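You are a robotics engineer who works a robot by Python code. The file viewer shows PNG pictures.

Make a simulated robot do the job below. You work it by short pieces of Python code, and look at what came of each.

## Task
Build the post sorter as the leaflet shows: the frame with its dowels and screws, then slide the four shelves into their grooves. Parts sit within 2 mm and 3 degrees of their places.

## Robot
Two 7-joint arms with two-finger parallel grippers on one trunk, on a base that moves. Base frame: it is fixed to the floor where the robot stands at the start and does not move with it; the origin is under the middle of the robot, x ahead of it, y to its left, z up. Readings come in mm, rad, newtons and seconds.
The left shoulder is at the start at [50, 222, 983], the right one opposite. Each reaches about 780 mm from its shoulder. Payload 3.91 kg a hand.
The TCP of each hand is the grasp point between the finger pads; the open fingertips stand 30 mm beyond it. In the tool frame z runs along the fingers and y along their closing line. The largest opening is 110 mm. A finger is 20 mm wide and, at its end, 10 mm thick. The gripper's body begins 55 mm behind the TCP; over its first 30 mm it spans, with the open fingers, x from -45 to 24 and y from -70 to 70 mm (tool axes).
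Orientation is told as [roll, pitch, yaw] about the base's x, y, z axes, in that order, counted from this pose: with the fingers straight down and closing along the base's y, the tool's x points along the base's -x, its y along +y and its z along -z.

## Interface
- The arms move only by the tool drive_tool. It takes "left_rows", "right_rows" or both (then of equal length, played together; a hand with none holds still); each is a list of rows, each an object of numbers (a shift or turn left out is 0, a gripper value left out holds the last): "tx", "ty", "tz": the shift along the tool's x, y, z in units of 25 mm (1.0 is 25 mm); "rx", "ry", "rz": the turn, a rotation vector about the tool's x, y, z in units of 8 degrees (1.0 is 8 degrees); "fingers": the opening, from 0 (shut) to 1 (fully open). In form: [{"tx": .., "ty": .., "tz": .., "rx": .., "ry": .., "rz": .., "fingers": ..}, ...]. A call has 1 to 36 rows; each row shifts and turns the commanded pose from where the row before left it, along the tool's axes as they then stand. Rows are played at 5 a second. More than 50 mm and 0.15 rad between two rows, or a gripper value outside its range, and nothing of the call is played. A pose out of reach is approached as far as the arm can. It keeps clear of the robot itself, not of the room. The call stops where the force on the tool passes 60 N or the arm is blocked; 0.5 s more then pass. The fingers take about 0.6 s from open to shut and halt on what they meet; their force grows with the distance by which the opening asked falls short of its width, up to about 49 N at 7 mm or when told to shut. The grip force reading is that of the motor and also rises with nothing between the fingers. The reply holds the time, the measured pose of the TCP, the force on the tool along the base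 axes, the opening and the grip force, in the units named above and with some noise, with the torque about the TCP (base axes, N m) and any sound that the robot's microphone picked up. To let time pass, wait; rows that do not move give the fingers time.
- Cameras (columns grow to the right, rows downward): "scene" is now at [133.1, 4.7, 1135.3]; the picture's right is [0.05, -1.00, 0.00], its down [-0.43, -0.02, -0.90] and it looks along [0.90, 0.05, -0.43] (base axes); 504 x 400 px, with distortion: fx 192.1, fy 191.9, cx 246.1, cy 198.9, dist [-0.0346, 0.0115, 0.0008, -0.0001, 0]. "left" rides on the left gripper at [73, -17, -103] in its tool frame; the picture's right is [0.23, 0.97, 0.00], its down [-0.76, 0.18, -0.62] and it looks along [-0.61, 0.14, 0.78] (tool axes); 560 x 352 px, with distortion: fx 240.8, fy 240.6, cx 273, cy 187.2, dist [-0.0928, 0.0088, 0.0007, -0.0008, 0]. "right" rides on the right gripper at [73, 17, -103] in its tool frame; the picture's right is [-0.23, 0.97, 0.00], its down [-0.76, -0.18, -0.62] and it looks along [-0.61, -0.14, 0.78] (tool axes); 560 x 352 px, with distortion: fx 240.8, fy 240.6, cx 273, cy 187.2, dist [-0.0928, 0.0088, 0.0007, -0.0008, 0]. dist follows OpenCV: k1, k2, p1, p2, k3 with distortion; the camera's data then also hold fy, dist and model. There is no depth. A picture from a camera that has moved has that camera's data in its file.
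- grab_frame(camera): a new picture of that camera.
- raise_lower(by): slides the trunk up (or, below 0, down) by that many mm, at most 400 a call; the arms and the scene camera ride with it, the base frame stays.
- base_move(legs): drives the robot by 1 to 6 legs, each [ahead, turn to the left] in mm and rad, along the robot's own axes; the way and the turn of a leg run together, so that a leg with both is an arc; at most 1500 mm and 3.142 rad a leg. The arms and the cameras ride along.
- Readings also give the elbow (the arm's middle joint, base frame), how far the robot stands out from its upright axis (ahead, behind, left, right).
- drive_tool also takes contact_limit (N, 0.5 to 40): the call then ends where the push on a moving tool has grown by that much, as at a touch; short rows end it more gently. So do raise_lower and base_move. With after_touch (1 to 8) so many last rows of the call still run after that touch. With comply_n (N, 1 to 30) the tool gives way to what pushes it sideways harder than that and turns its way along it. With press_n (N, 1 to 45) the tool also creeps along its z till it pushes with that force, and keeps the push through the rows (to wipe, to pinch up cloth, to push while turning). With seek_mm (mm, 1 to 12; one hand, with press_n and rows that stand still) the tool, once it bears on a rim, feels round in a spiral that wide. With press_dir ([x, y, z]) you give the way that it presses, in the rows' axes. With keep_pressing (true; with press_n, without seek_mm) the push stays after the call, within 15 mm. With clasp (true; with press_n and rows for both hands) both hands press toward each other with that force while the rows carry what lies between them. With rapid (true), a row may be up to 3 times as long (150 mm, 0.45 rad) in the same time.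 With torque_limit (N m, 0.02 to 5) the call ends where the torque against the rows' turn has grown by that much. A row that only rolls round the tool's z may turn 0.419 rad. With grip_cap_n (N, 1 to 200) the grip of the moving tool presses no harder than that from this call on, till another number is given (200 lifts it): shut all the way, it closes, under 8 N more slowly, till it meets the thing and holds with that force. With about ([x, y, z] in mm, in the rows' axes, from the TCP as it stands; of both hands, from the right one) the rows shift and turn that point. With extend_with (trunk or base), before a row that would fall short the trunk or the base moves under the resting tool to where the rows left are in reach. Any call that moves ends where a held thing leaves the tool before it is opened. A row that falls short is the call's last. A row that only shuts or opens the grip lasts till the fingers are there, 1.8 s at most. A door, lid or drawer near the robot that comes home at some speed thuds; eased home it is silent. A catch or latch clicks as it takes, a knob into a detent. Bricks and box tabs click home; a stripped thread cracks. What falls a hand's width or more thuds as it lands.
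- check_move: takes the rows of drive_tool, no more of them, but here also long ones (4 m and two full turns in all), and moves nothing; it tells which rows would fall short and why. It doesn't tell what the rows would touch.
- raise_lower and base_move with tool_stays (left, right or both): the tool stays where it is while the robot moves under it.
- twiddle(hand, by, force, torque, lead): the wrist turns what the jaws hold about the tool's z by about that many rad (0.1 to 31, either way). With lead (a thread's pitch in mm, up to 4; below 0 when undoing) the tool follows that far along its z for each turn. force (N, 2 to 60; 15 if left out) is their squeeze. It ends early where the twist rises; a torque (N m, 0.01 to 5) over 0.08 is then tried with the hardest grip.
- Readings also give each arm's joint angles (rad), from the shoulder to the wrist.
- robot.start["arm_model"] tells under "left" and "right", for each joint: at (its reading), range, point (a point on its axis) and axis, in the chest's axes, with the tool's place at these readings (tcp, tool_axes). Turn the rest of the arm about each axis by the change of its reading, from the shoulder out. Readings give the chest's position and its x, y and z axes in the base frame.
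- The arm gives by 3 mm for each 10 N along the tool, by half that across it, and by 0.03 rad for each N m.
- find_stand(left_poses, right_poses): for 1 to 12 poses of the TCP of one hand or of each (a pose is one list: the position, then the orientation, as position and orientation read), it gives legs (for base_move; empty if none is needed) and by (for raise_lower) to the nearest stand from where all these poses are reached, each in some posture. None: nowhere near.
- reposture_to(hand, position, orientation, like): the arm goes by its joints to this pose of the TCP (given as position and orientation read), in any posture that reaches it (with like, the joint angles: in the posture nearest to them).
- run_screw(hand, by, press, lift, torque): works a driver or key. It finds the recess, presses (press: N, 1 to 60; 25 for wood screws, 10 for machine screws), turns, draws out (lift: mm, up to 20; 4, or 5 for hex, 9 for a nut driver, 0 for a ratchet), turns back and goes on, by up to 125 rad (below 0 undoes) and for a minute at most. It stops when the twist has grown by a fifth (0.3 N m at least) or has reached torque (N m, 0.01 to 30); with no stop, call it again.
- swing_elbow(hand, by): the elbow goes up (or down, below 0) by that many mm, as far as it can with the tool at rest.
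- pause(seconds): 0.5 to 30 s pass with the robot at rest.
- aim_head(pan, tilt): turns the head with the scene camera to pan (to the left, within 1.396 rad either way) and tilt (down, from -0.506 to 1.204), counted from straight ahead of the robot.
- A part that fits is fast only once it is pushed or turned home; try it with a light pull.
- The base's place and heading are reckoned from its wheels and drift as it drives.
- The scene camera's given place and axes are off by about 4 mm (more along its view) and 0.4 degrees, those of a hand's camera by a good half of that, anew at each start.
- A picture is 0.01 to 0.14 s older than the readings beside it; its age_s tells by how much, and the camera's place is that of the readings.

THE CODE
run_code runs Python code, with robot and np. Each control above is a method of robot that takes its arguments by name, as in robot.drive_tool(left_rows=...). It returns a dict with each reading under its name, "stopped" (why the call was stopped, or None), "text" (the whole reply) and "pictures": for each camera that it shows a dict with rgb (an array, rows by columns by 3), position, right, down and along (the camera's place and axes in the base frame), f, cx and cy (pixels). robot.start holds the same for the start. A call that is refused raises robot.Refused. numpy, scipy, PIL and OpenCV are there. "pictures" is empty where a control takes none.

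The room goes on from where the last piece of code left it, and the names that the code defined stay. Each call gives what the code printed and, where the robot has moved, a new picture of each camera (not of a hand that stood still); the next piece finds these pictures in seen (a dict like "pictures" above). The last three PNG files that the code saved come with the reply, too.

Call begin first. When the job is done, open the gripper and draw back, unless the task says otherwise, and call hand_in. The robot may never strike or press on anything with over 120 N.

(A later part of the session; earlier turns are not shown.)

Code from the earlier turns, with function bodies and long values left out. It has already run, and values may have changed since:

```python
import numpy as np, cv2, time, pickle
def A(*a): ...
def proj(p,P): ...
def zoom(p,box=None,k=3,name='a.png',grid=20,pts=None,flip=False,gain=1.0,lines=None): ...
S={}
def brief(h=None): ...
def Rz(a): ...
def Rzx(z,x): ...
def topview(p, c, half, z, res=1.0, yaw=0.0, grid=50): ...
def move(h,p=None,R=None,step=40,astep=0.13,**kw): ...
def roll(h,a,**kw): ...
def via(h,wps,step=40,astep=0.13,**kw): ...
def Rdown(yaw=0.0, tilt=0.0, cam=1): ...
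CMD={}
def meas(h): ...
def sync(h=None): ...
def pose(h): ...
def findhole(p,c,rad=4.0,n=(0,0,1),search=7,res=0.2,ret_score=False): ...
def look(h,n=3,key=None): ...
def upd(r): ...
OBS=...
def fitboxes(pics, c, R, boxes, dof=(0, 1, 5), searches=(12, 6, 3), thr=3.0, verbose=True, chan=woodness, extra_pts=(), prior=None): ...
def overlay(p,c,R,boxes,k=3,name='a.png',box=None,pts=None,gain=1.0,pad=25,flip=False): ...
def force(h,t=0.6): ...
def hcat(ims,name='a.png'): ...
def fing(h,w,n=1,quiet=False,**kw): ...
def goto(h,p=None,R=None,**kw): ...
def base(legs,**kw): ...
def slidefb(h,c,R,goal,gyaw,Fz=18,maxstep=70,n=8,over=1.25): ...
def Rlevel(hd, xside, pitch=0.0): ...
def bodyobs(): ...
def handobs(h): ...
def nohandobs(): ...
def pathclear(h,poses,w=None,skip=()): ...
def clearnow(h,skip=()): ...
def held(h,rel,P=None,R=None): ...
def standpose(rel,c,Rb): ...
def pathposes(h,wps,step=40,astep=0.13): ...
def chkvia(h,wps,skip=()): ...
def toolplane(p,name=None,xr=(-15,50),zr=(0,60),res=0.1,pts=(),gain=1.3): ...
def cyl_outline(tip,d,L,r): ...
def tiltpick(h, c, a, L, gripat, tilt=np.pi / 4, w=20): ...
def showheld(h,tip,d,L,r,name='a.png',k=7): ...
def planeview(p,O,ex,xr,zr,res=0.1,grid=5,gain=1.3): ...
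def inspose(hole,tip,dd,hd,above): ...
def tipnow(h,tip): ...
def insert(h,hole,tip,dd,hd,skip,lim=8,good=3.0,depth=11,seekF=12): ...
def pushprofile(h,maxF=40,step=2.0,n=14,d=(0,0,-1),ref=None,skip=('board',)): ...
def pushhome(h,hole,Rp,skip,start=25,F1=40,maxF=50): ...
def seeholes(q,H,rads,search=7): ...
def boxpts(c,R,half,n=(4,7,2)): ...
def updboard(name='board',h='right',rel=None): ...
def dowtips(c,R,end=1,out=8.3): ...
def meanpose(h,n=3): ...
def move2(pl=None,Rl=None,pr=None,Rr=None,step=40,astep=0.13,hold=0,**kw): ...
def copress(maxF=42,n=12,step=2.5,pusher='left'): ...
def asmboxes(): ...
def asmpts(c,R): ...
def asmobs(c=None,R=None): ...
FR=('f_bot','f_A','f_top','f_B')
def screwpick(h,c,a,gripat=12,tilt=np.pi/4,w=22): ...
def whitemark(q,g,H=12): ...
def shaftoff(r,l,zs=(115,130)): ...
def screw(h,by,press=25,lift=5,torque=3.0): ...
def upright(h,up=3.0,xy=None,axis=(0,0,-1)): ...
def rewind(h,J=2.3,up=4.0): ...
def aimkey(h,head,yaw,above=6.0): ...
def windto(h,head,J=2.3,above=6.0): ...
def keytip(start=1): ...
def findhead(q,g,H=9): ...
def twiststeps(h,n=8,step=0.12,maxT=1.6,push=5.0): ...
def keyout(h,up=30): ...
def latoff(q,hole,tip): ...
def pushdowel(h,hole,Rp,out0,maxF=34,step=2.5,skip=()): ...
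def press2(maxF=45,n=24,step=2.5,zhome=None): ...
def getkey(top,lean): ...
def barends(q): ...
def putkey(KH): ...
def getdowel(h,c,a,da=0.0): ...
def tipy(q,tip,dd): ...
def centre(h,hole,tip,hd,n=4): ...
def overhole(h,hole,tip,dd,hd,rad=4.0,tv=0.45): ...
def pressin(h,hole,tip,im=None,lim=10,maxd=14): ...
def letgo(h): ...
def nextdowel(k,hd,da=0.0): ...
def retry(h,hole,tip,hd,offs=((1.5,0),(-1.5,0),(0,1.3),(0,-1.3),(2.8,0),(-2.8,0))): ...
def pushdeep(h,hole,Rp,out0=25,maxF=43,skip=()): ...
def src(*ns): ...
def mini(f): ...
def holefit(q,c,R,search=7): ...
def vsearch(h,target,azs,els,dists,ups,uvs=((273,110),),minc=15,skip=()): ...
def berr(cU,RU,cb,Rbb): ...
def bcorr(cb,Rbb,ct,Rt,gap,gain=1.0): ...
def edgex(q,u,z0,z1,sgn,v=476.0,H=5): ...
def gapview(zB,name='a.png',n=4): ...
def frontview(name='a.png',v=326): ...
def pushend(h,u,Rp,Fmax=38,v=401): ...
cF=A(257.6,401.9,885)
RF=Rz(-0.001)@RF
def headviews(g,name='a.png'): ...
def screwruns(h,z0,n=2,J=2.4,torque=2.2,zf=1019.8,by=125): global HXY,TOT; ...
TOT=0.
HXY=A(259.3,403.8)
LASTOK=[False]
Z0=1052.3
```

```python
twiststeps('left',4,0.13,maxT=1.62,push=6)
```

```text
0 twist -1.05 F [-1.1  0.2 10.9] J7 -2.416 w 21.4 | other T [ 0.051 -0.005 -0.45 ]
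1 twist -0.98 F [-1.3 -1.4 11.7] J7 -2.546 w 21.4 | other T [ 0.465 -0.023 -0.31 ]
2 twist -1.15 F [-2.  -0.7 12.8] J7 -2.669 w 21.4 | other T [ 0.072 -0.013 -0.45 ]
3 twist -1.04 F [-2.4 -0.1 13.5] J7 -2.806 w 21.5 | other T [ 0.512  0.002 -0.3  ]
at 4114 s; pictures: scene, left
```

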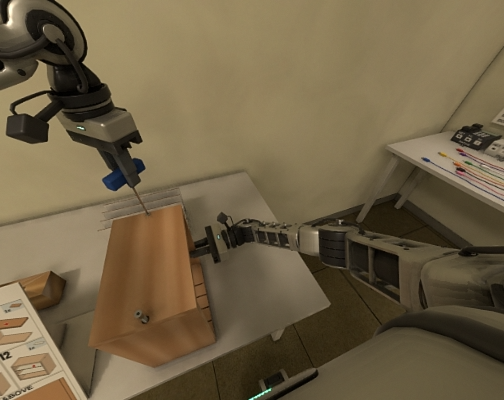

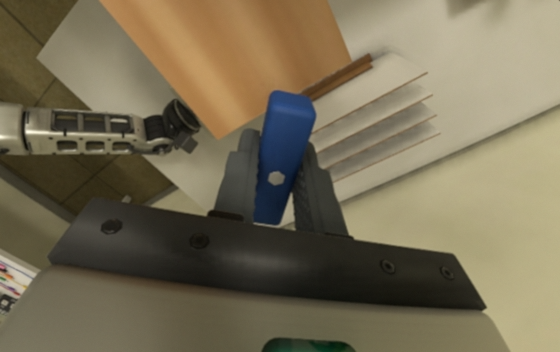

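```python
keyout('left',up=2); TOT+=0.45; P,Rm=meanpose('left',2); CMD['left']=[P,Rm,2]
windto('left',A(259.0,402.3,1020.3),J=2.4,above=5.5)
r=screw('left',0.3); TOT+=r['turned']; print(TOT)
```

```text
twist 0.01
L p [ 258.   403.  1154.3] o [ 0.012 -0.024 -0.749] F [ 0.3  0.1 -1.1] T [ 0.032 -0.017 -0.02 ] w 21.4 g 46.7 
L p [ 258.3  403.8 1155. ] o [ 0.01  -0.024 -0.749] F [-0.7 -0.3 -0.7] T [-0.007 -0.031  0.   ] w 21.4 g 46.9 
aim: tip [ 257.6  404.  1025. ] head [ 259.   402.3 1020.3] J7 2.271
stopped: the bit has found no recess
  >> turned: 0.0 | stopped: the bit has found no recess
L p [ 260.7  401.9 1148.7] o [-0.003  0.     3.115] F [0.  0.7 1.1] T [0.008 0.021 0.   ] w 21.1 g 46.6 STOP: the bit has found no recess
R p [260.3 339.5 831.5] o [ 0.008  1.507 -1.572] F [-0.7  0.2  1.5] T [-0.525  0.118 -0.33 ] w 14.9 g 43.6 STOP: the bit has found no recess
tip [ 260.9  402.3 1017.2] J [1.925, 0.431, -1.649, 1.504, -1.257, 1.663, 1.056]
66.77199999999999
at 4192 s; pictures: scene, left
```

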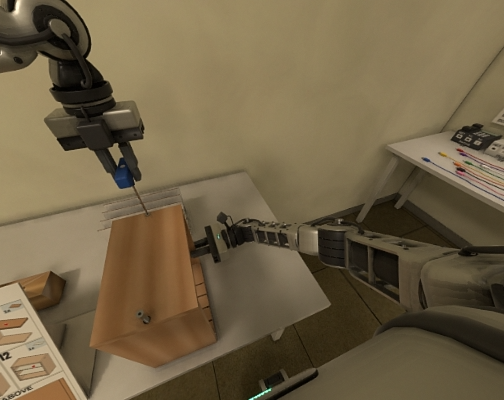

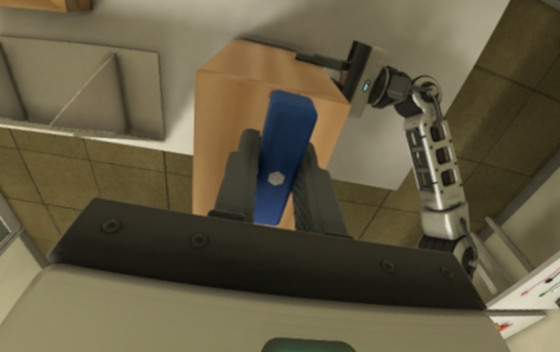

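```python
p,R=pose('left'); move('left',p+A(0,0,25),step=4,skip=FR,quiet=True); print(barends(look('left',2)))
T0=headviews(A(259,402.5,1020),name='b.png')
move('left',A(290,560,1190),Rdown(0,0,1),quiet=True); move('left',A(301,585,957),quiet=True)
x=keytip(); print(barends(look('left',2)))
```

```text
(94.5, array([-2.22,  1.24]))
head [ 261.   401.5 1020. ] score 36.1
head [ 259.8  402.5 1020. ] score 40.9
tri [ 261.   402.2 1022.9] [[-0.2, 0.6], [0.1, -0.7]] [1.951, 0.328, -1.611, 1.482, -1.22, 1.682, 1.176]
[[ 0.85 -0.31  0.95]
 [-0.06  0.95  0.32]
 [-0.33  0.32 -0.95]
 [-0.71 -0.95 -0.32]] [ 0.122  0.66  -0.063] [0.41]
(94.59, array([-4.27,  5.33]))
at 4211 s; pictures: scene, left, b.png, a.png
```

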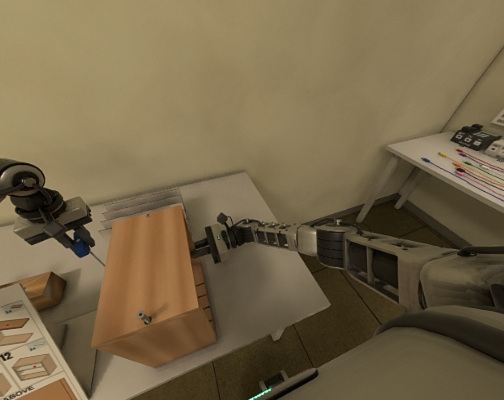

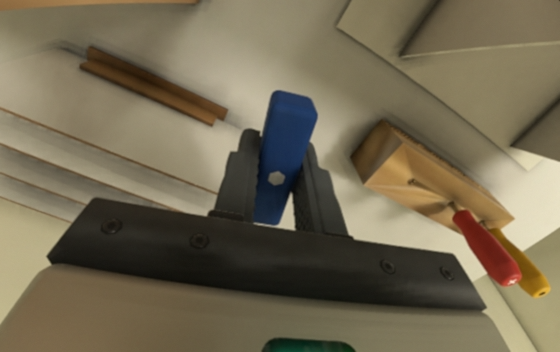

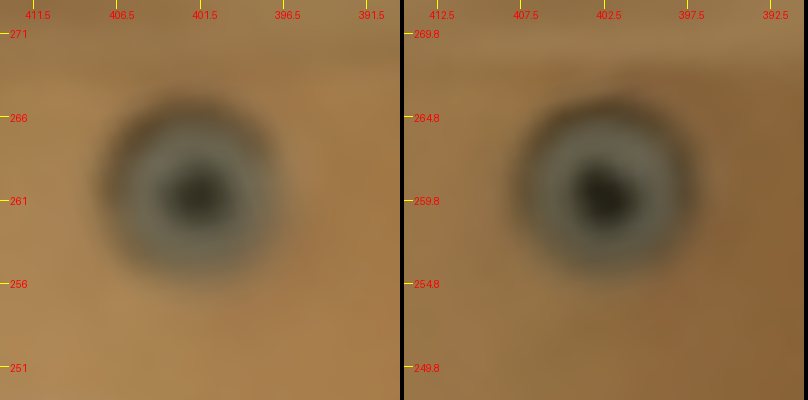

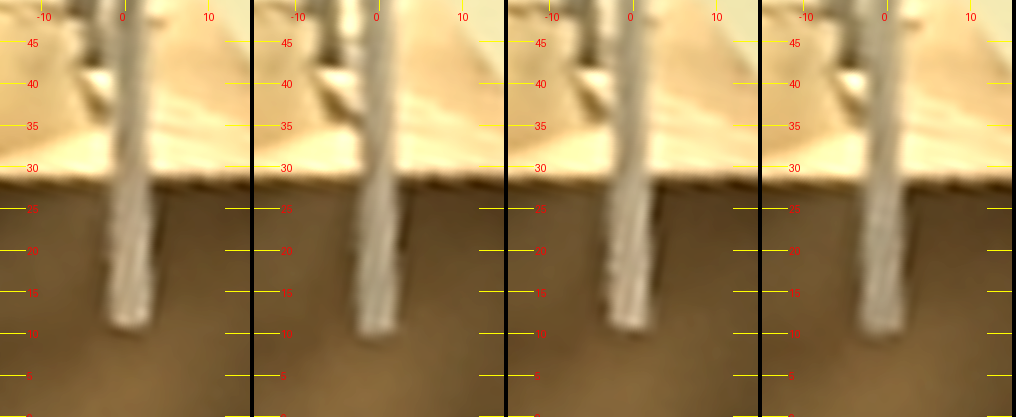

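```python
KT=A(0.12,0.6,129.4)
def aimfine(h,head,above=5.0,n=3):
    for i in range(n):
        P,Rm=meanpose(h,3); e=(A(head)+A(0,0,above)-(P+Rm@KT))
        if np.linalg.norm(e[:2])<0.7: break
        p,R=pose(h); move(h,p+0.7*A(e[0],e[1],0),R,quiet=True,skip=FR)
    print('aim error',e.round(1))
j=S['left_joint angles'][6]; roll('left',j-0.7,quiet=True); move('left',A(290,560,1190),Rdown(0,0,1),quiet=True)
H0=A(260.2,402.2,1020.2); move('left',H0+A(0,0,14)-Rdown(0,0,1)@KT,Rdown(0,0,1),quiet=True,skip=FR)
windto('left',H0,J=2.4,above=5.0); aimfine('left',H0)
r=screw('left',0.3); TOT+=r['turned']; print(TOT)
```

```text
aim: tip [ 260.7  402.1 1025.5] head [ 260.2  402.2 1020.2] J7 2.386
aim error [-0.5  0.1 -0.3]
stopped: None
  >> turned: 0.279
L p [ 258.7  402.5 1147. ] o [0.006 0.007 3.067] F [ 1.7 -1.2 -1.2] T [-0.066 -0.137 -0.02 ] w 21.4 g 47.5 
R p [260.2 340.1 831.4] o [ 0.011  1.51  -1.569] F [-0.5  0.7 -0.7] T [ 0.177 -0.062 -0.29 ] w 14.9 g 43.6 
tip [ 259.6  401.1 1017.6] J [1.874, 0.447, -1.578, 1.522, -1.306, 1.698, 1.023]
67.05099999999999
at 4263 s; pictures: scene, left
```

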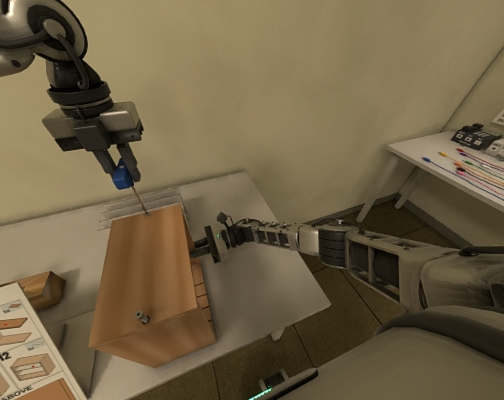

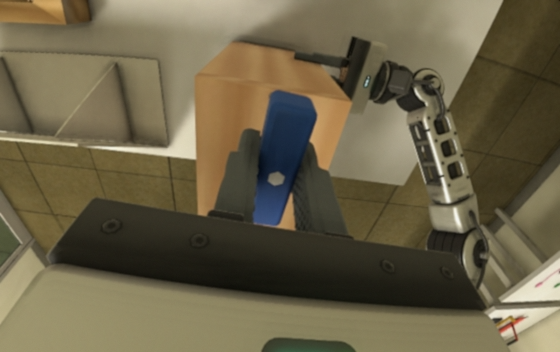

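```python
twiststeps('left',26,0.13,maxT=1.62,push=6); print(tipnow('left',KT))
```

```text
0 twist -1.10 F [-0.3 -0.1  9.7] J7 0.944 w 21.1 | other T [ 0.046  0.045 -0.42 ]
1 twist -1.09 F [-0.3 -1.3  8.1] J7 0.812 w 21.3 | other T [ 0.128  0.023 -0.42 ]
2 twist -1.00 F [ 0.9 -0.   7.7] J7 0.684 w 21.3 | other T [-0.123  0.028 -0.55 ]
3 twist -1.15 F [0.9 0.7 6.1] J7 0.557 w 21.3 | other T [-0.491  0.081 -0.67 ]
4 twist -1.16 F [1.3 1.2 7.7] J7 0.424 w 21.3 | other T [ 0.495 -0.02  -0.35 ]
5 twist -1.11 F [ 1.2 -0.3  6.3] J7 0.302 w 21.4 | other T [-0.436  0.036 -0.76 ]
6 twist -1.07 F [ 0.6 -0.1  5.2] J7 0.176 w 21.4 | other T [-0.412 -0.002 -0.6  ]
7 twist -1.08 F [1.  0.9 5.4] J7 0.049 w 21.4 | other T [ 0.425 -0.027 -0.37 ]
8 twist -1.12 F [0.8 0.2 7.4] J7 -0.086 w 21.4 | other T [ 0.017  0.032 -0.49 ]
9 twist -1.16 F [-0.7  0.2  7.1] J7 -0.215 w 21.4 | other T [-0.053  0.025 -0.63 ]
10 twist -0.22 F [0.5 1.  6.8] J7 -0.342 w 21.4 | other T [ 0.056 -0.055 -0.49 ]
11 twist -1.15 F [-0.2  0.6  7.1] J7 -0.475 w 21.4 | other T [-0.395  0.03  -0.7  ]
12 twist -1.19 F [-0.   1.3  7.8] J7 -0.609 w 21.4 | other T [ 0.428 -0.057 -0.49 ]
13 twist -1.15 F [0.5 0.2 9. ] J7 -0.735 w 21.4 | other T [ 0.074 -0.033 -0.64 ]
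14 twist -1.12 F [-1.2  0.9  6. ] J7 -0.864 w 21.4 | other T [ 0.469 -0.063 -0.39 ]
15 twist -0.98 F [-0.1 -0.1  5. ] J7 -1.005 w 21.4 | other T [ 0.331  0.004 -0.42 ]
16 twist -1.16 F [1.3 0.3 6.5] J7 -1.126 w 21.4 | other T [-0.497  0.14  -0.72 ]
17 twist -1.17 F [ 0.9 -0.2  4.3] J7 -1.25 w 21.4 | other T [-0.494  0.01  -0.75 ]
18 twist -1.43 F [ 0.4 -1.   5.8] J7 -1.367 w 21.5 | other T [ 0.393 -0.01  -0.54 ]
19 twist -0.36 F [2.1 0.7 5.5] J7 -1.491 w 21.6 | other T [-0.272  0.103 -0.66 ]
20 twist -1.92 F [ 0.8 -0.4  3.7] J7 -1.623 w 23.1 | other T [-0.016  0.059 -1.09 ]
[ 261.62   401.984 1014.906]
at 4280 s; pictures: scene, left
```

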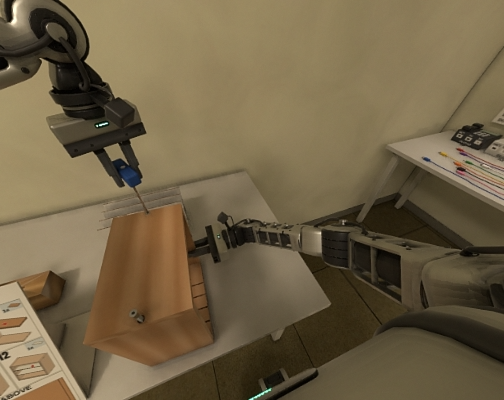

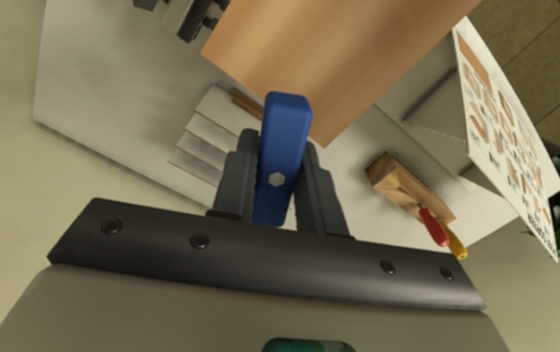

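```python
keyout('left',up=30); brief('right')
j=S['left_joint angles'][6]; p,R=pose('left'); move('left',p+A(0,0,15),quiet=True); goto('left',A(230,470,1215),Rdown(0,0,1),quiet=True)
q=look('left',3); c1,R1=fitboxes([q],cF,RF,asmboxes(),dof=(0,1,5),searches=(12,6,3)); overlay(q,c1,R1,asmboxes(),k=3,name='a.png'); print(barends(q),S['left_joint angles'])
```

```text
twist -0.72
  twist -0.02
L p [ 257.6  403.6 1155.9] o [-0.006 -0.002  0.509] F [-0.3 -0.  -1. ] T [ 0.019  0.012 -0.01 ] w 21.4 g 39.7 
L p [ 258.6  403.5 1185.6] o [-0.006 -0.002  0.509] F [ 0.1  0.1 -0.6] T [ 0.002 -0.02   0.01 ] w 21.4 g 39.8 
R p [261.5 338.9 831.8] o [ 0.012  1.511 -1.58 ] F [1.4 0.5 2.9] T [-0.288  0.061 -0.57 ] w 14.9 g 43.0 
fit [261.8 404.9 885. ] rot [-1.571 -0.     1.564] n 81 med 0.4 sd [0.14 0.24 0.2 ]
(95.51, array([-3.63, -1.56])) [2.227, 0.606, -1.836, 1.606, -1.04, 1.681, 0.962]
at 4290 s; pictures: scene, left, a.png
```

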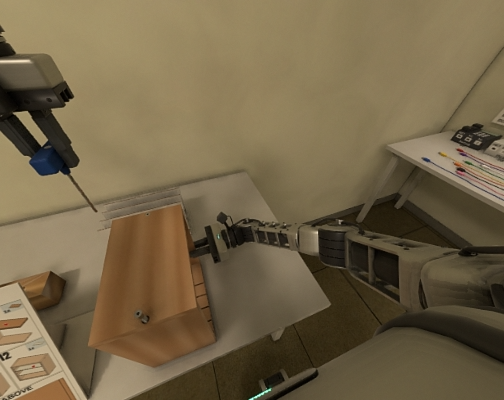

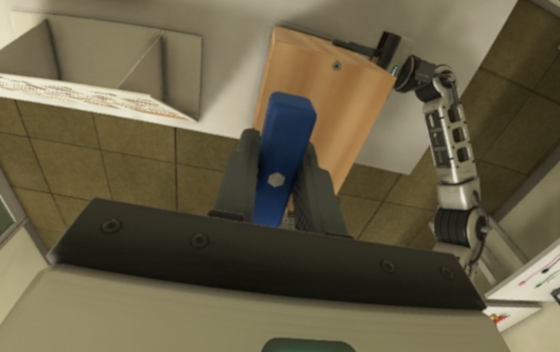

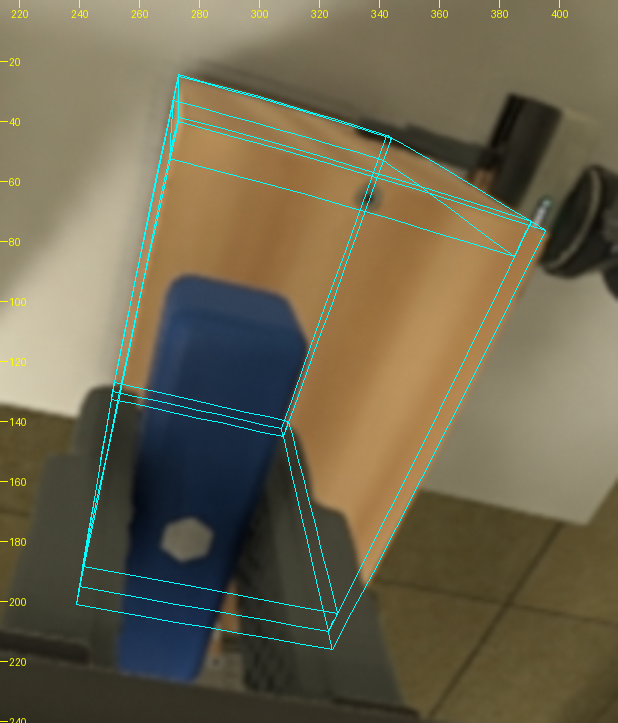

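```python
fing('right',26,2,quiet=True); P,Rm=meanpose('right',2); CMD['right']=[P,Rm,2]
q=look('right',3); c2,R2=fitboxes([q],c1,R1,asmboxes(),dof=(0,1,5),searches=(5,3))
fing('right',0,3,grip_cap_n=12,quiet=True); fing('right',0,3,grip_cap_n=200)
cF=(c1+c2)/2; RF=R1; asmobs(cF,RF); OBS['s1']=(cF+RF@A(0,-135,225)+A(0,0,16),np.eye(3),A(5,5,16))
fing('left',0,2,grip_cap_n=200)
move('left',A(290,570,1190),Rdown(0,0,1),quiet=True); move('left',A(301,590,955),quiet=True)
x=keytip(); print(barends(look('left',2)))
```

```text
fit [261.5 402.  885. ] rot [-1.571 -0.     1.558] n 33 med 0.09 sd [0.08 0.19 0.05]
R p [262.4 340.1 830.9] o [ 0.006  1.506 -1.577] F [ 0.9 -1.9  0. ] T [ 0.433 -0.006 -0.19 ] w 14.9 g 44.2 
L p [ 229.4  468.7 1214.5] o [-0.002  0.002  3.139] F [-0.7  0.1 -1.1] T [-0.03  -0.003  0.01 ] w 21.4 g 40.3 
[[ 1.54 -0.36  0.93]
 [-1.06  0.93  0.36]
 [ 1.6   0.36 -0.93]
 [ 2.62 -0.93 -0.36]] [-1.707 -0.688  1.179] [0.625]
(95.86, array([-2.35,  2.58]))
at 4308 s; pictures: scene, left, a.png
```

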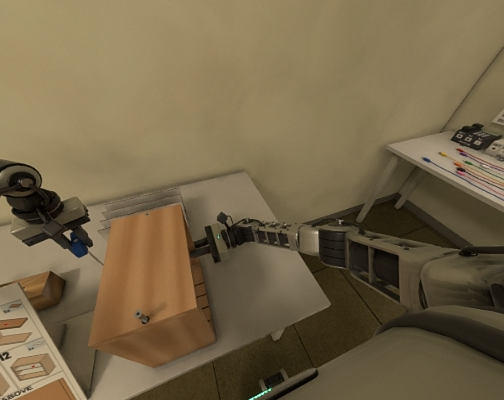

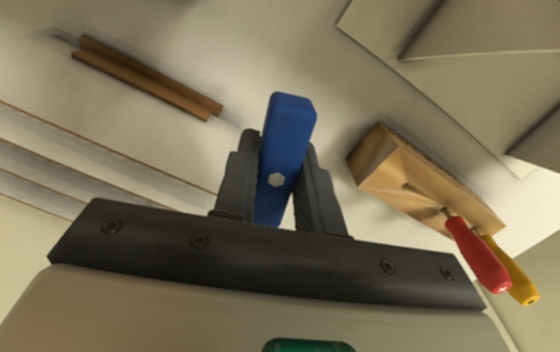

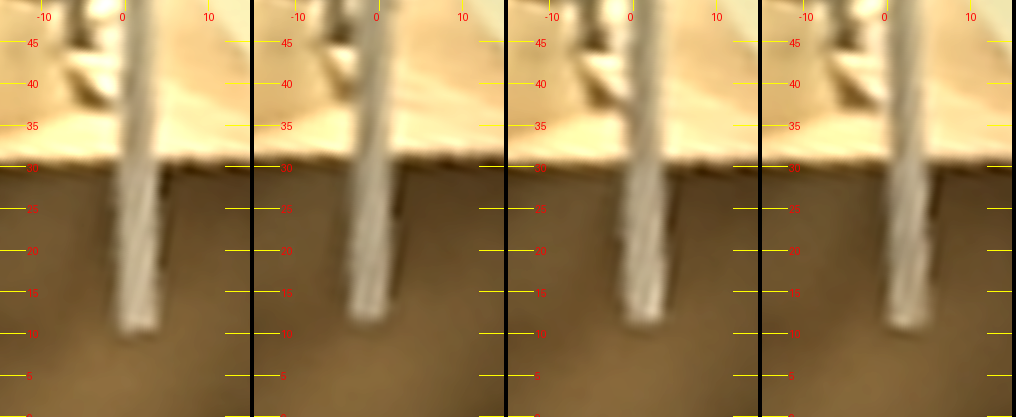

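```python
KT=A(-1.7,-0.7,129.0); j=S['left_joint angles'][6]; roll('left',j-0.5,quiet=True)
via('left',[(A(303,620,1000),Rdown(0,0,1)),(A(308,785,1000),Rdown(0,0,1))],quiet=True)
q=look('left',3); print(findhole(q,A(309.6,791.5,815),3.0,search=5))
putkey(A(309.6,791.3,815))
q=look('left',3); top=whitemark(q,A(310,791,885.4)); print(top); topview(q,A(310,790,0),60,885.4,res=0.25,grid=10).save('a.png')
```

```text
[307.017 791.565 815.   ]
touch [311.3 791.  940.4] F [0.7 0.3 0.1] T [ 0.041 -0.006 -0.01 ]
[310.8 791.4 811.4]
touch [310.9 790.8 940.4] F [-0.7  0.2  0.6] T [ 0.029  0.013 -0.02 ]
[310.4 791.2 811.4]
touch [306.9 791.1 943.7] F [ 1.6 -1.  -1.2] T [-0.042 -0.175  0.02 ]
[307.7 790.8 814.7]
touch [308.1 793.8 939.4] F [ 0.8 -0.1  0.7] T [0.029 0.013 0.01 ]
[308.5 793.6 810.4]
touch [311.  789.5 883.7] F [-0.6  1.8  0.6] T [0.105 0.051 0.01 ]
[311.1 789.9 754.7]
  tight: hand ('red', 13.5, 0) arm ('leaf', 67.4, 0)
[310.291 789.662 885.4  ]
at 4344 s; pictures: scene, left, a.png
```

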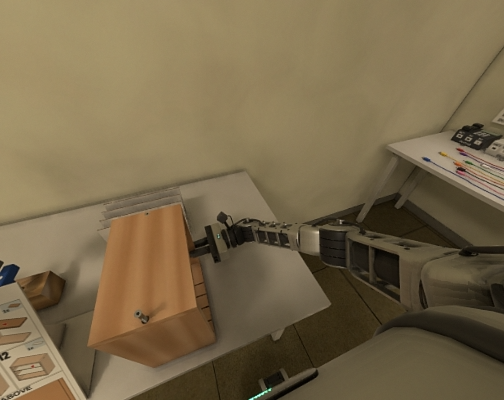

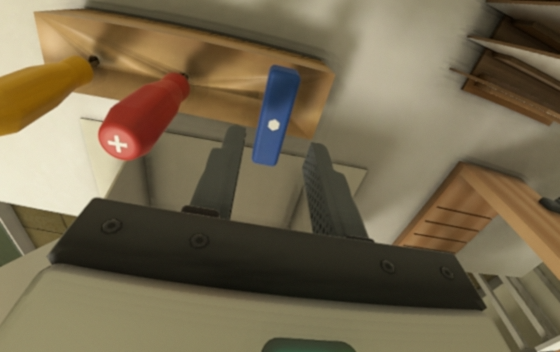

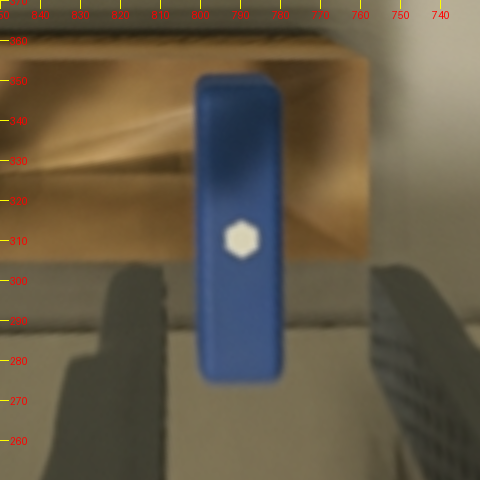

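```python
KH=A(310.5,790.2,815)
r=getkey(top,0.0); q=look('left',2); print(barends(q))
move('left',A(303,600,1000),Rdown(0,0,1),quiet=True); move('left',A(301,588,957),quiet=True)
x=keytip(); print(barends(look('left',2)))
```

```text
tight: hand ('red', 13.3, 1) arm ('leaf', 61.5, 2)
mark in tool [0.7 0.8 2.1]
  tight: hand ('red', 14.0, 0) arm ('leaf', 61.6, 0)
mark in tool [ 0.6 -0.6  1.5]
L p [310.1 789.6 886.8] o [-0.005  0.004  3.14 ] F [-0.4 -0.2  0.3] T [-0.019 -0.012 -0.01 ] w 21.2 g 47.3 
  tight: hand ('red', 13.9, 0) arm ('leaf', 65.2, 0)
L p [310.3 787.9 971.7] o [0.002 0.    3.139] F [ 0.1  0.3 -1.3] T [-0.011  0.009  0.   ] w 21.2 g 47.0 
(91.92, array([0.68, 0.26]))
[[ 0.71 -0.33  0.94]
 [ 2.16  0.94  0.34]
 [ 1.83  0.34 -0.94]
 [ 1.1  -0.94 -0.34]] [ 0.69  -0.349  1.451] [0.126]
(92.48, array([-5.14,  6.72]))
at 4370 s; pictures: scene, left, a.png
```

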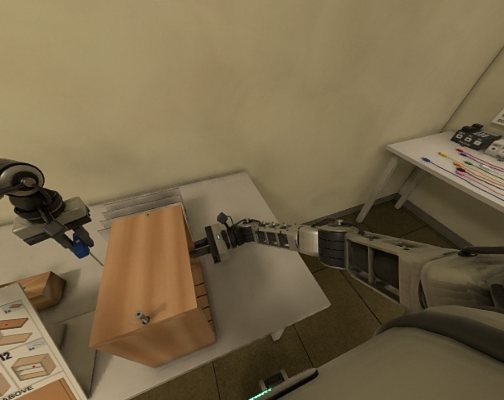

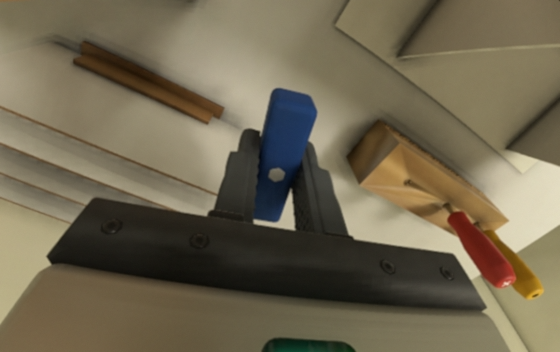

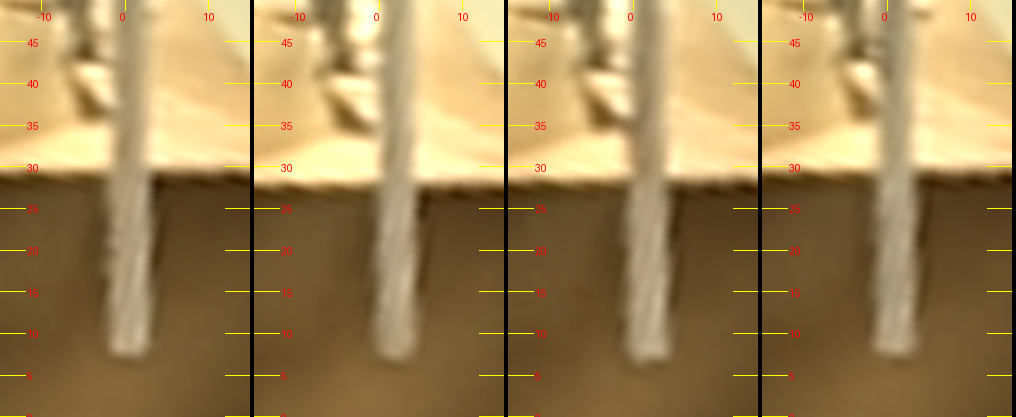

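```python
KT=A(0.7,-0.35,132.5); j=S['left_joint angles'][6]; roll('left',j-0.7,quiet=True)
move('left',A(280,560,1205),Rdown(0,0,1),quiet=True); g=cF+RF@A(0,-135,225)+A(0,0,32); print(g)
chkvia('left',[(A(g[0]-15,g[1]+42,1202),Rdown(0,0,1)),(A(g[0]-15,g[1]-42,1202),Rdown(0,0,1))])
T1=headviews(g); clearnow('left')
```

```text
[  36.658  404.985 1052.   ]
11 (('held:s1', 22.5, 8), ('f_B', 202.3, 0)) every row is in reach
head [  32.3  400.  1052. ] score 18.7
head [  34.9  403.5 1052. ] score 47.3
tri [  35.8  402.6 1061.7] [[0.4, -1.4], [-0.2, 1.5]] [2.436, 0.445, -1.642, 2.178, -0.747, 1.407, 1.641]
left hand ('head', 40.6) arm ('f_B', 203.0) elbow [  25.  654. 1421.] [2.436, 0.445, -1.642, 2.178, -0.747, 1.407, 1.641]
at 4378 s; pictures: scene, left, a.png
```

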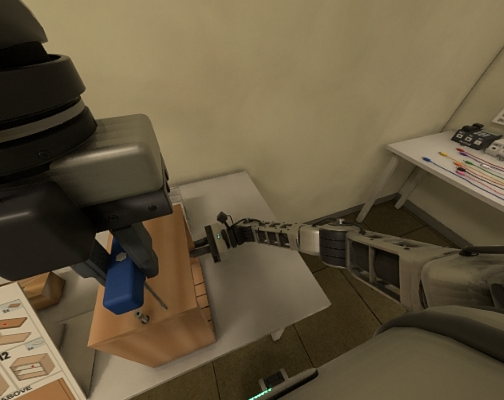

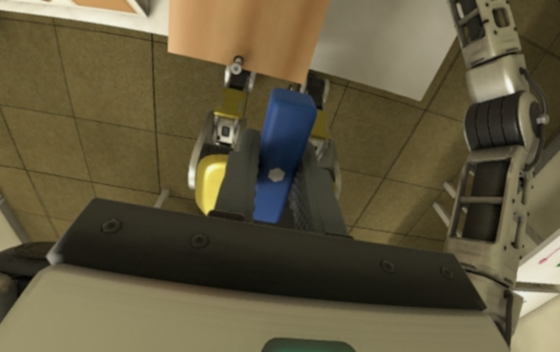

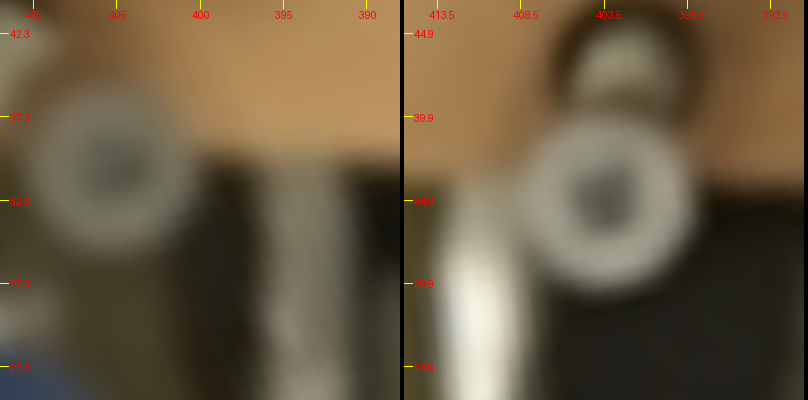

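```python
move('left',A(140,450,1215),quiet=True)
fing('right',50,2,quiet=True); P,Rm=meas('right'); CMD['right']=[P,Rm,1]
move('right',P-Rm[:,2]*60,step=12,skip=('f_bot',),quiet=True); move('right',A(200,250,900),quiet=True)
base([[-90,0]])
q=look('left',3); c1,R1=fitboxes([q],cF,RF,asmboxes(),dof=(0,1,5),searches=(8,5,3))
Rg=Rzx((0,np.cos(0.1),-np.sin(0.1)),(0,0,1)); gp=cF+RF@A(-75+14,0,225); gp[2]=900; print(gp)
move('right',gp-Rg[:,2]*60,Rg,quiet=True); print(S['right_joint angles'])
q=look('right',3); c2,R2=fitboxes([q],cF,RF,asmboxes(),dof=(0,1,5),searches=(8,5,3)); overlay(q,c2,R2,asmboxes(),k=2,box=(0,0,560,352))
```

```text
base [-294.076  318.195   -0.01 ] chest [-295.7  319.3 1209.6]
fit [260.6 403.1 885. ] rot [-1.571  0.     1.554] n 32 med 0.53 sd [0.19 0.5  0.28]
[ 36.242 343.986 900.   ]
[0.6, 0.855, -1.328, 1.766, -0.394, 0.646, -2.053]
fit [261.7 401.9 885. ] rot [-1.571  0.     1.559] n 46 med 0.15 sd [0.06 0.1  0.1 ]
at 4388 s; pictures: scene, right, left, a.png
```

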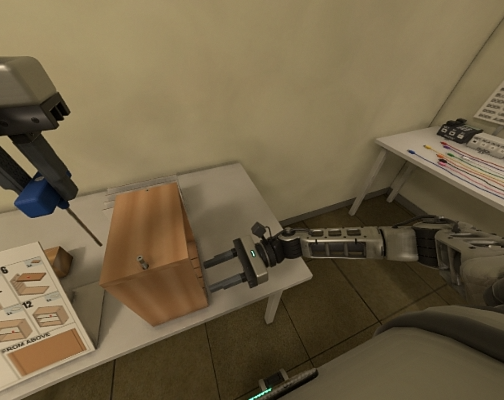

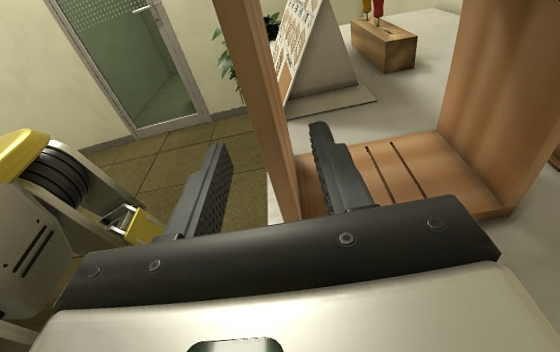

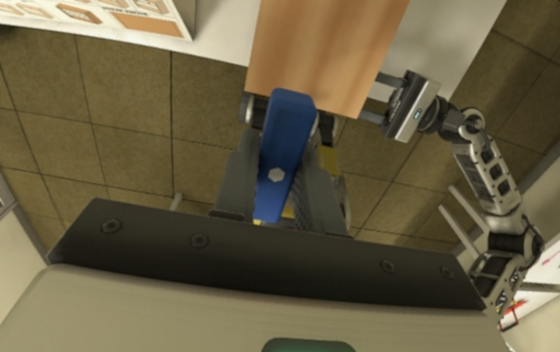

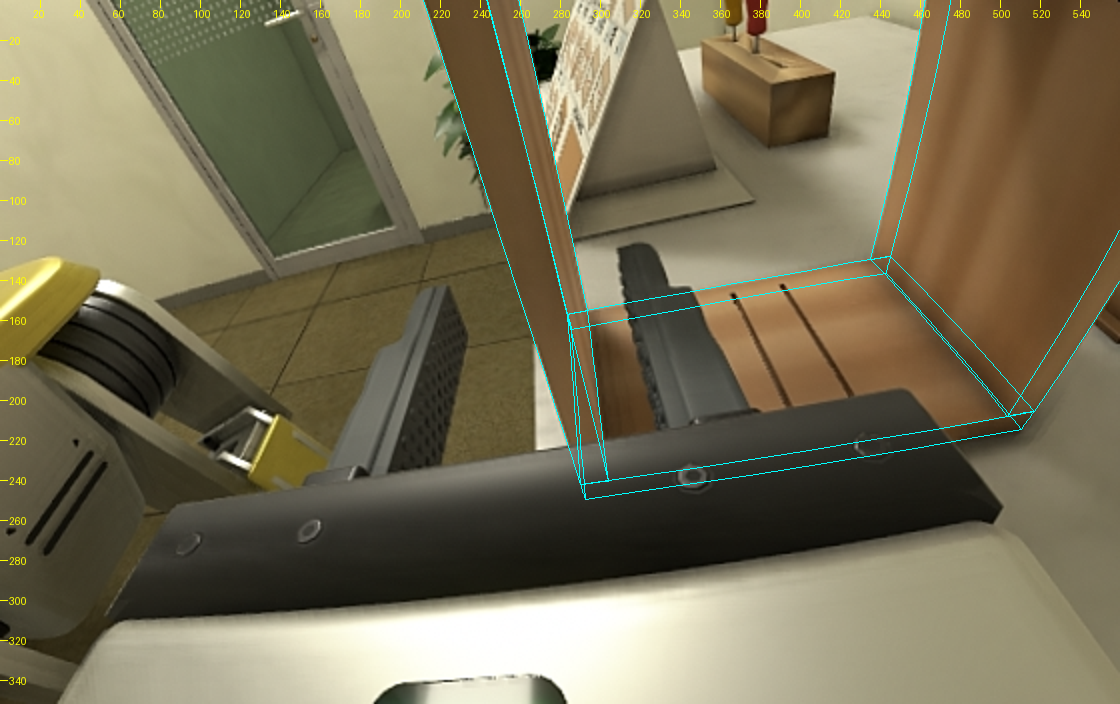

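```python
cF,RF=c2,R2; asmobs(cF,RF); Rg=Rz(-0.012)@Rg; gp=cF+RF@A(-75+14,0,225); gp[2]=900
move('right',gp,Rg,step=12,skip=('f_top',),quiet=True)
fing('right',24,2,quiet=True); fing('right',0,3,grip_cap_n=12); fing('right',0,3,grip_cap_n=200)
T1=headviews(A(35,404,1051.5)); clearnow('left')
```

```text
R p [ 37.3 344.3 900.2] o [ 0.006  1.474 -1.577] F [-0.5 -0.2  0.1] T [-0.109  0.079  0.15 ] w 15.0 g 14.1 
R p [ 37.3 344.3 900.3] o [ 0.006  1.474 -1.577] F [-2.3 -1.2 -0.7] T [ 0.471 -0.083 -0.04 ] w 14.9 g 43.9 
head [  35.5  404.4 1051.5] score 22.2
head [  35.3  404.1 1051.5] score 38.8
tri [  35.2  404.2 1050.7] [[-0.0, 0.1], [0.0, -0.1]] [2.307, 0.424, -1.731, 1.925, -0.89, 1.503, 1.429]
left hand ('s1', 117.3) arm ('f_B', 268.2) elbow [ -33.  645. 1396.] [2.307, 0.424, -1.731, 1.925, -0.89, 1.503, 1.429]
at 4396 s; pictures: scene, right, left, a.png
```

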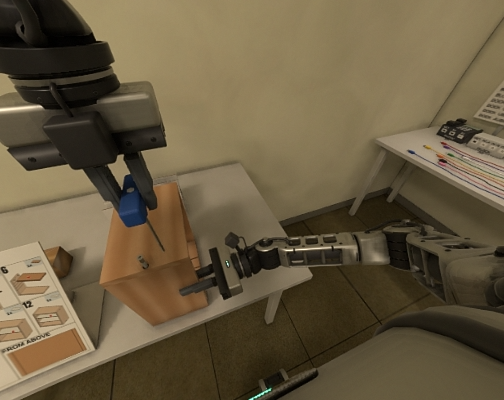

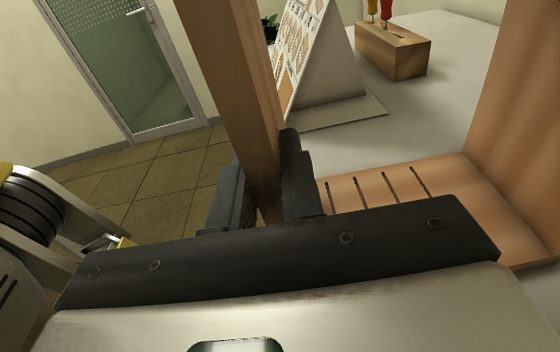

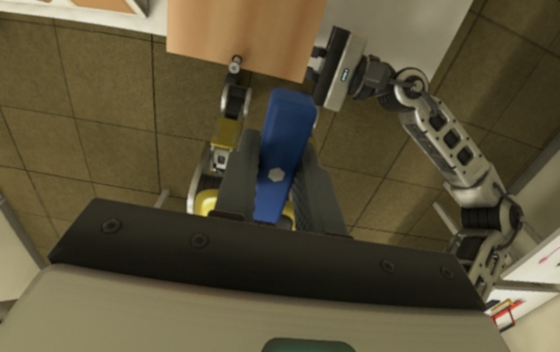

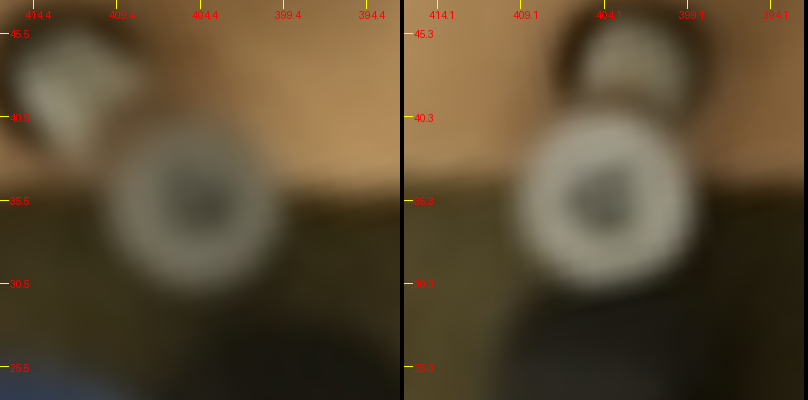

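```python
def screwruns(h,z0,n=2,J=2.4,torque=2.2,zf=1019.8,by=125):
    global TOT,HXY
    for i in range(n):
        P,Rm=meanpose(h,2); CMD[h]=[P,Rm,2]; t=P+Rm@KT
        if LASTOK[0]: HXY=0.6*HXY+0.4*t[:2]
        hz=z0-TOT*3/6.283; H=A(HXY[0],HXY[1],max(hz,zf))
        windto(h,H,J=J,above=5.0); aimfine(h,H)
        r=screw(h,by,torque=torque); TOT+=r['turned']; print('total',round(TOT,1),'head should be',round(z0-TOT*3/6.283,1))
        LASTOK[0]=not r['stopped']
        if r['stopped'] or r['turned']<3: return r
    return r
OBS.pop('s1'); TOT=0.; HXY=A(35.5,404.3); LASTOK=[False]; Z0=1052.0
move('left',A(HXY[0],HXY[1],1052+15)-Rdown(0,0,1)@KT,Rdown(0,0,1),quiet=True)
r=screwruns('left',Z0,2)
```

```text
aim: tip [  35.6  405.1 1059. ] head [  35.5  404.3 1052. ] J7 2.311
aim error [-0.3  1.  -1.2]
stopped: the bit has found no recess
  >> turned: 0.0 | stopped: the bit has found no recess
L p [  36.8  404.5 1181.3] o [ 0.001 -0.007  3.1  ] F [ 1.2 -0.3 -0.3] T [-0.027 -0.033 -0.02 ] w 21.2 g 46.7 STOP: the bit has found no recess
R p [ 37.6 344.  900.4] o [ 0.003  1.473 -1.577] F [ 0.4 -1.5 -0.4] T [ 0.675 -0.112  0.06 ] w 14.9 g 43.5 STOP: the bit has found no recess
tip [  36.6  404.7 1048.8] J [2.138, 0.581, -1.623, 1.986, -1.023, 1.621, 1.375]
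total 0.0 head should be 1052.0
at 4470 s; pictures: scene, left
```

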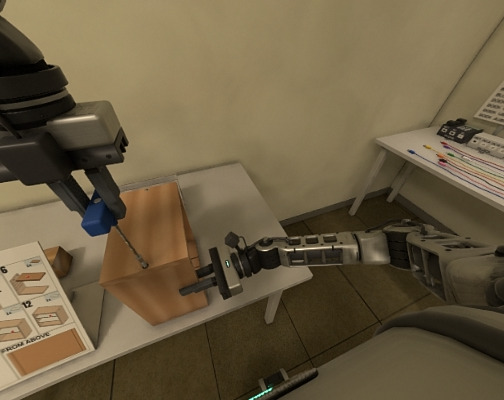

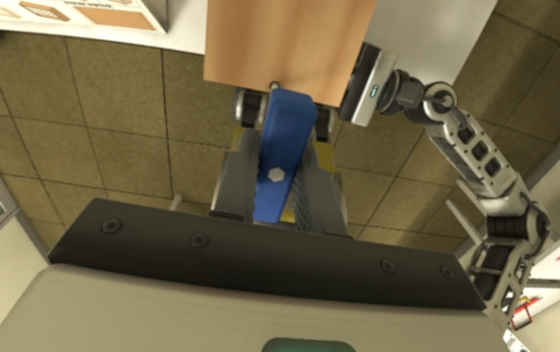

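```python
def keyview(k=10,H=25):
    q=look('scene',4); t=tipnow('left',KT); m=proj(q,t).astype(int); return zoom(q,(m[0]-H,m[1]-H,m[0]+H,m[1]+H),k=k,pts=proj(q,np.array([t,A(t[0],t[1],1020)])),name=None,gain=1.3)
r=upd(robot.aim_head(pan=0.15,tilt=0.75)); a=keyview(); print(force('left'))
p,R=pose('left'); move('left',p+A(0,0,14),step=3,skip=FR); b=keyview(); hcat([a,b],'b.png')
T1=headviews(A(35.5,404.3,1051))
```

```text
(array([-0. ,  0.2, -1. ]), array([ 0.005, -0.05 ,  0.02 ]))
L p [  36.8  407.2 1195.8] o [ 0.001 -0.009  3.1  ] F [ 0.8 -0.1 -0.4] T [ 0.021 -0.008 -0.02 ] w 21.2 g 46.9 
head [  34.7  399.3 1051. ] score 31.3
head [  37.   405.8 1051. ] score 25.2
tri [  39.9  404.  1068.7] [[0.3, -1.1], [-0.2, 1.2]] [2.189, 0.435, -1.593, 1.929, -0.962, 1.599, 1.506]
at 4477 s; pictures: scene, left, b.png, a.png
```

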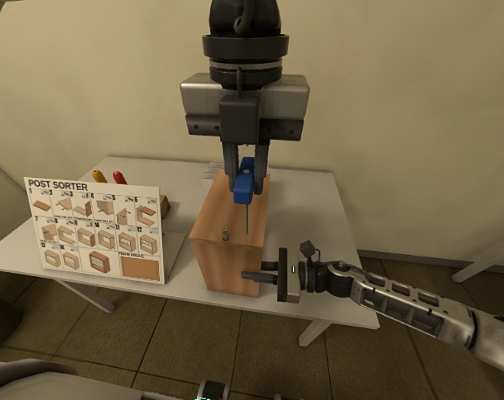

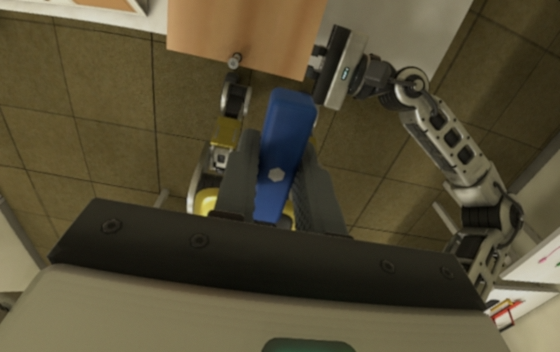

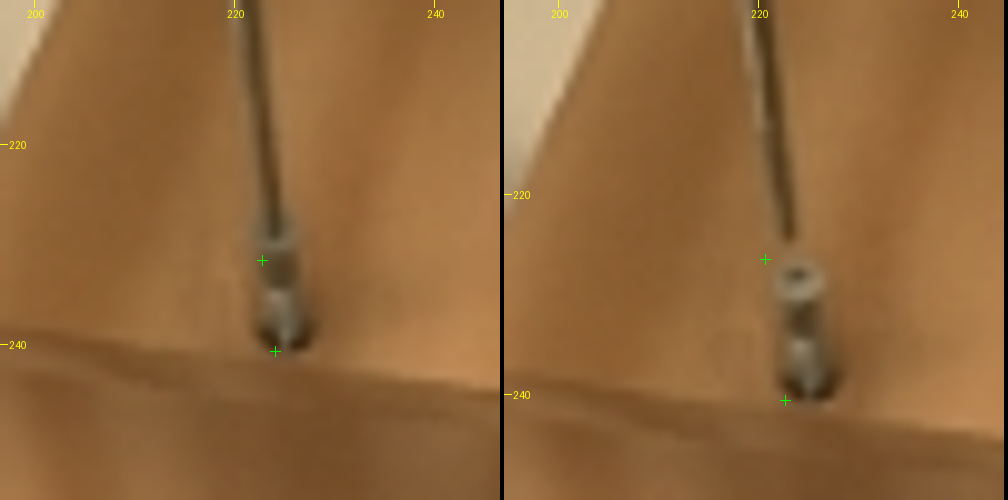

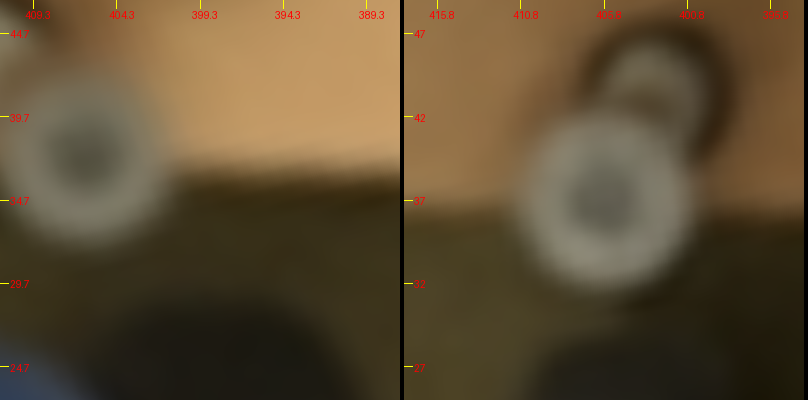

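```python
HXY=A(37.0,405.8); LASTOK=[False]; Z0=1051.5
move('left',A(HXY[0],HXY[1],1052+12)-Rdown(0,0,1)@KT,Rdown(0,0,1),quiet=True)
r=screwruns('left',Z0,1); hcat([keyview()]); print(barends(look('left',2)))
```

```text
aim: tip [  38.2  405.4 1055.7] head [  37.   405.8 1051.5] J7 2.332
aim error [ 1.1 -0.5 -0.3]
stopped: None
  >> turned: 6.632
L p [  38.3  406.4 1183. ] o [-0.006 -0.003 -0.789] F [ 0.   0.6 -0.9] T [-0.019 -0.012  0.   ] w 21.2 g 47.3 
R p [ 37.4 344.  900.5] o [ 0.003  1.474 -1.577] F [-0.9 -0.5  0.2] T [ 0.584 -0.011  0.03 ] w 14.9 g 43.7 
tip [  37.3  405.8 1050.5] J [1.731, 0.527, -1.157, 1.991, -1.218, 1.946, -2.36]
total 6.6 head should be 1048.3
(90.95, array([0.63, 0.57]))
at 4548 s; pictures: scene, left, a.png
```

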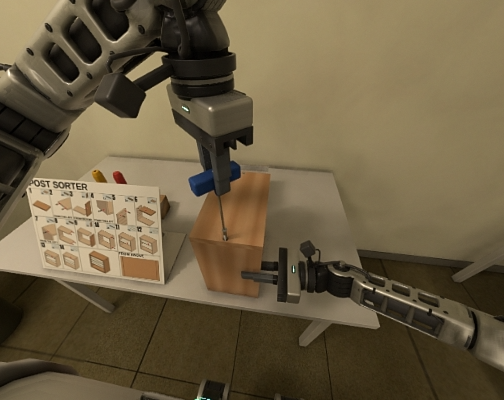

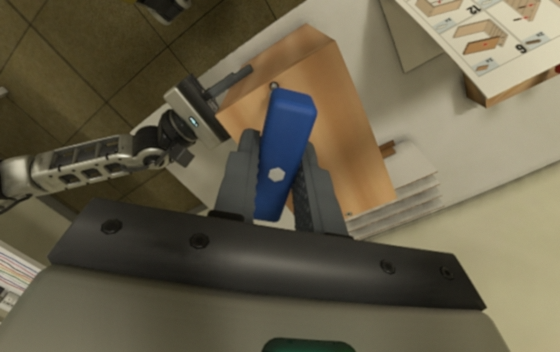

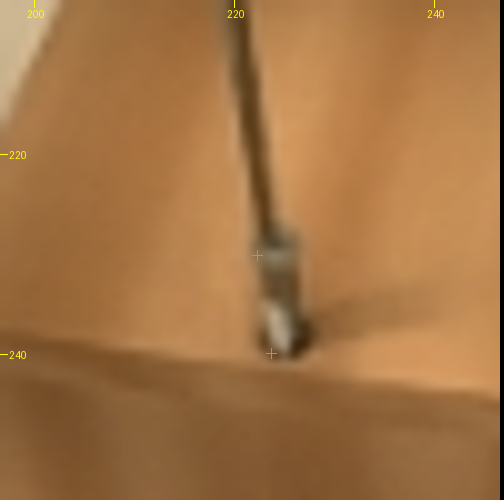

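```python
p,R=pose('left'); move('left',p+A(0,0,6),step=3,skip=FR,quiet=True)
r=upd(robot.swing_elbow(hand='left',by=40)); print(r['stopped'],S['left_joint angles'],S['left_elbow']); sync('left')
r=screwruns('left',Z0,2); hcat([keyview()]); print(barends(look('left',2)))
```

```text
None [1.918, 0.572, -1.342, 1.979, -1.124, 1.812, -2.424] [   1.  686. 1302.]
aim: tip [  36.   405.9 1053. ] head [  36.4  405.8 1048.3] J7 2.049
aim error [ 0.4 -0.1  0.3]
stopped: None
  >> turned: 13.98
L p [  36.5  407.5 1176.3] o [-0.002 -0.001 -0.835] F [ 0.8 -0.  -1.2] T [-0.008 -0.021  0.01 ] w 21.2 g 47.4 
R p [ 37.4 344.1 900.5] o [ 0.     1.474 -1.584] F [-1.3 -1.1  0.1] T [ 0.625 -0.117  0.   ] w 14.9 g 44.4 
tip [  35.7  407.5 1043.8] J [1.782, 0.546, -1.23, 2.004, -1.201, 1.89, -2.417]
total 20.6 head should be 1041.7
aim: tip [  36.2  406.1 1046.2] head [  36.2  406.4 1041.7] J7 2.077
aim error [-0.1  0.3  0.5]
stopped: None
  >> turned: 13.788
L p [  37.2  407.7 1169.6] o [ 0.001 -0.002 -0.716] F [-0.2  0.3 -0.8] T [ 0.001 -0.01   0.   ] w 21.2 g 46.8 
R p [ 37.3 344.  900.6] o [ 0.001  1.476 -1.583] F [-2.1 -0.9 -0.4] T [ 0.668 -0.143 -0.23 ] w 14.9 g 44.5 
tip [  36.7  407.8 1037.1] J [1.754, 0.546, -1.22, 2.019, -1.223, 1.894, -2.29]
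total 34.4 head should be 1035.1
(91.0, array([0.44, 0.8 ]))
at 4677 s; pictures: scene, left, a.png
```

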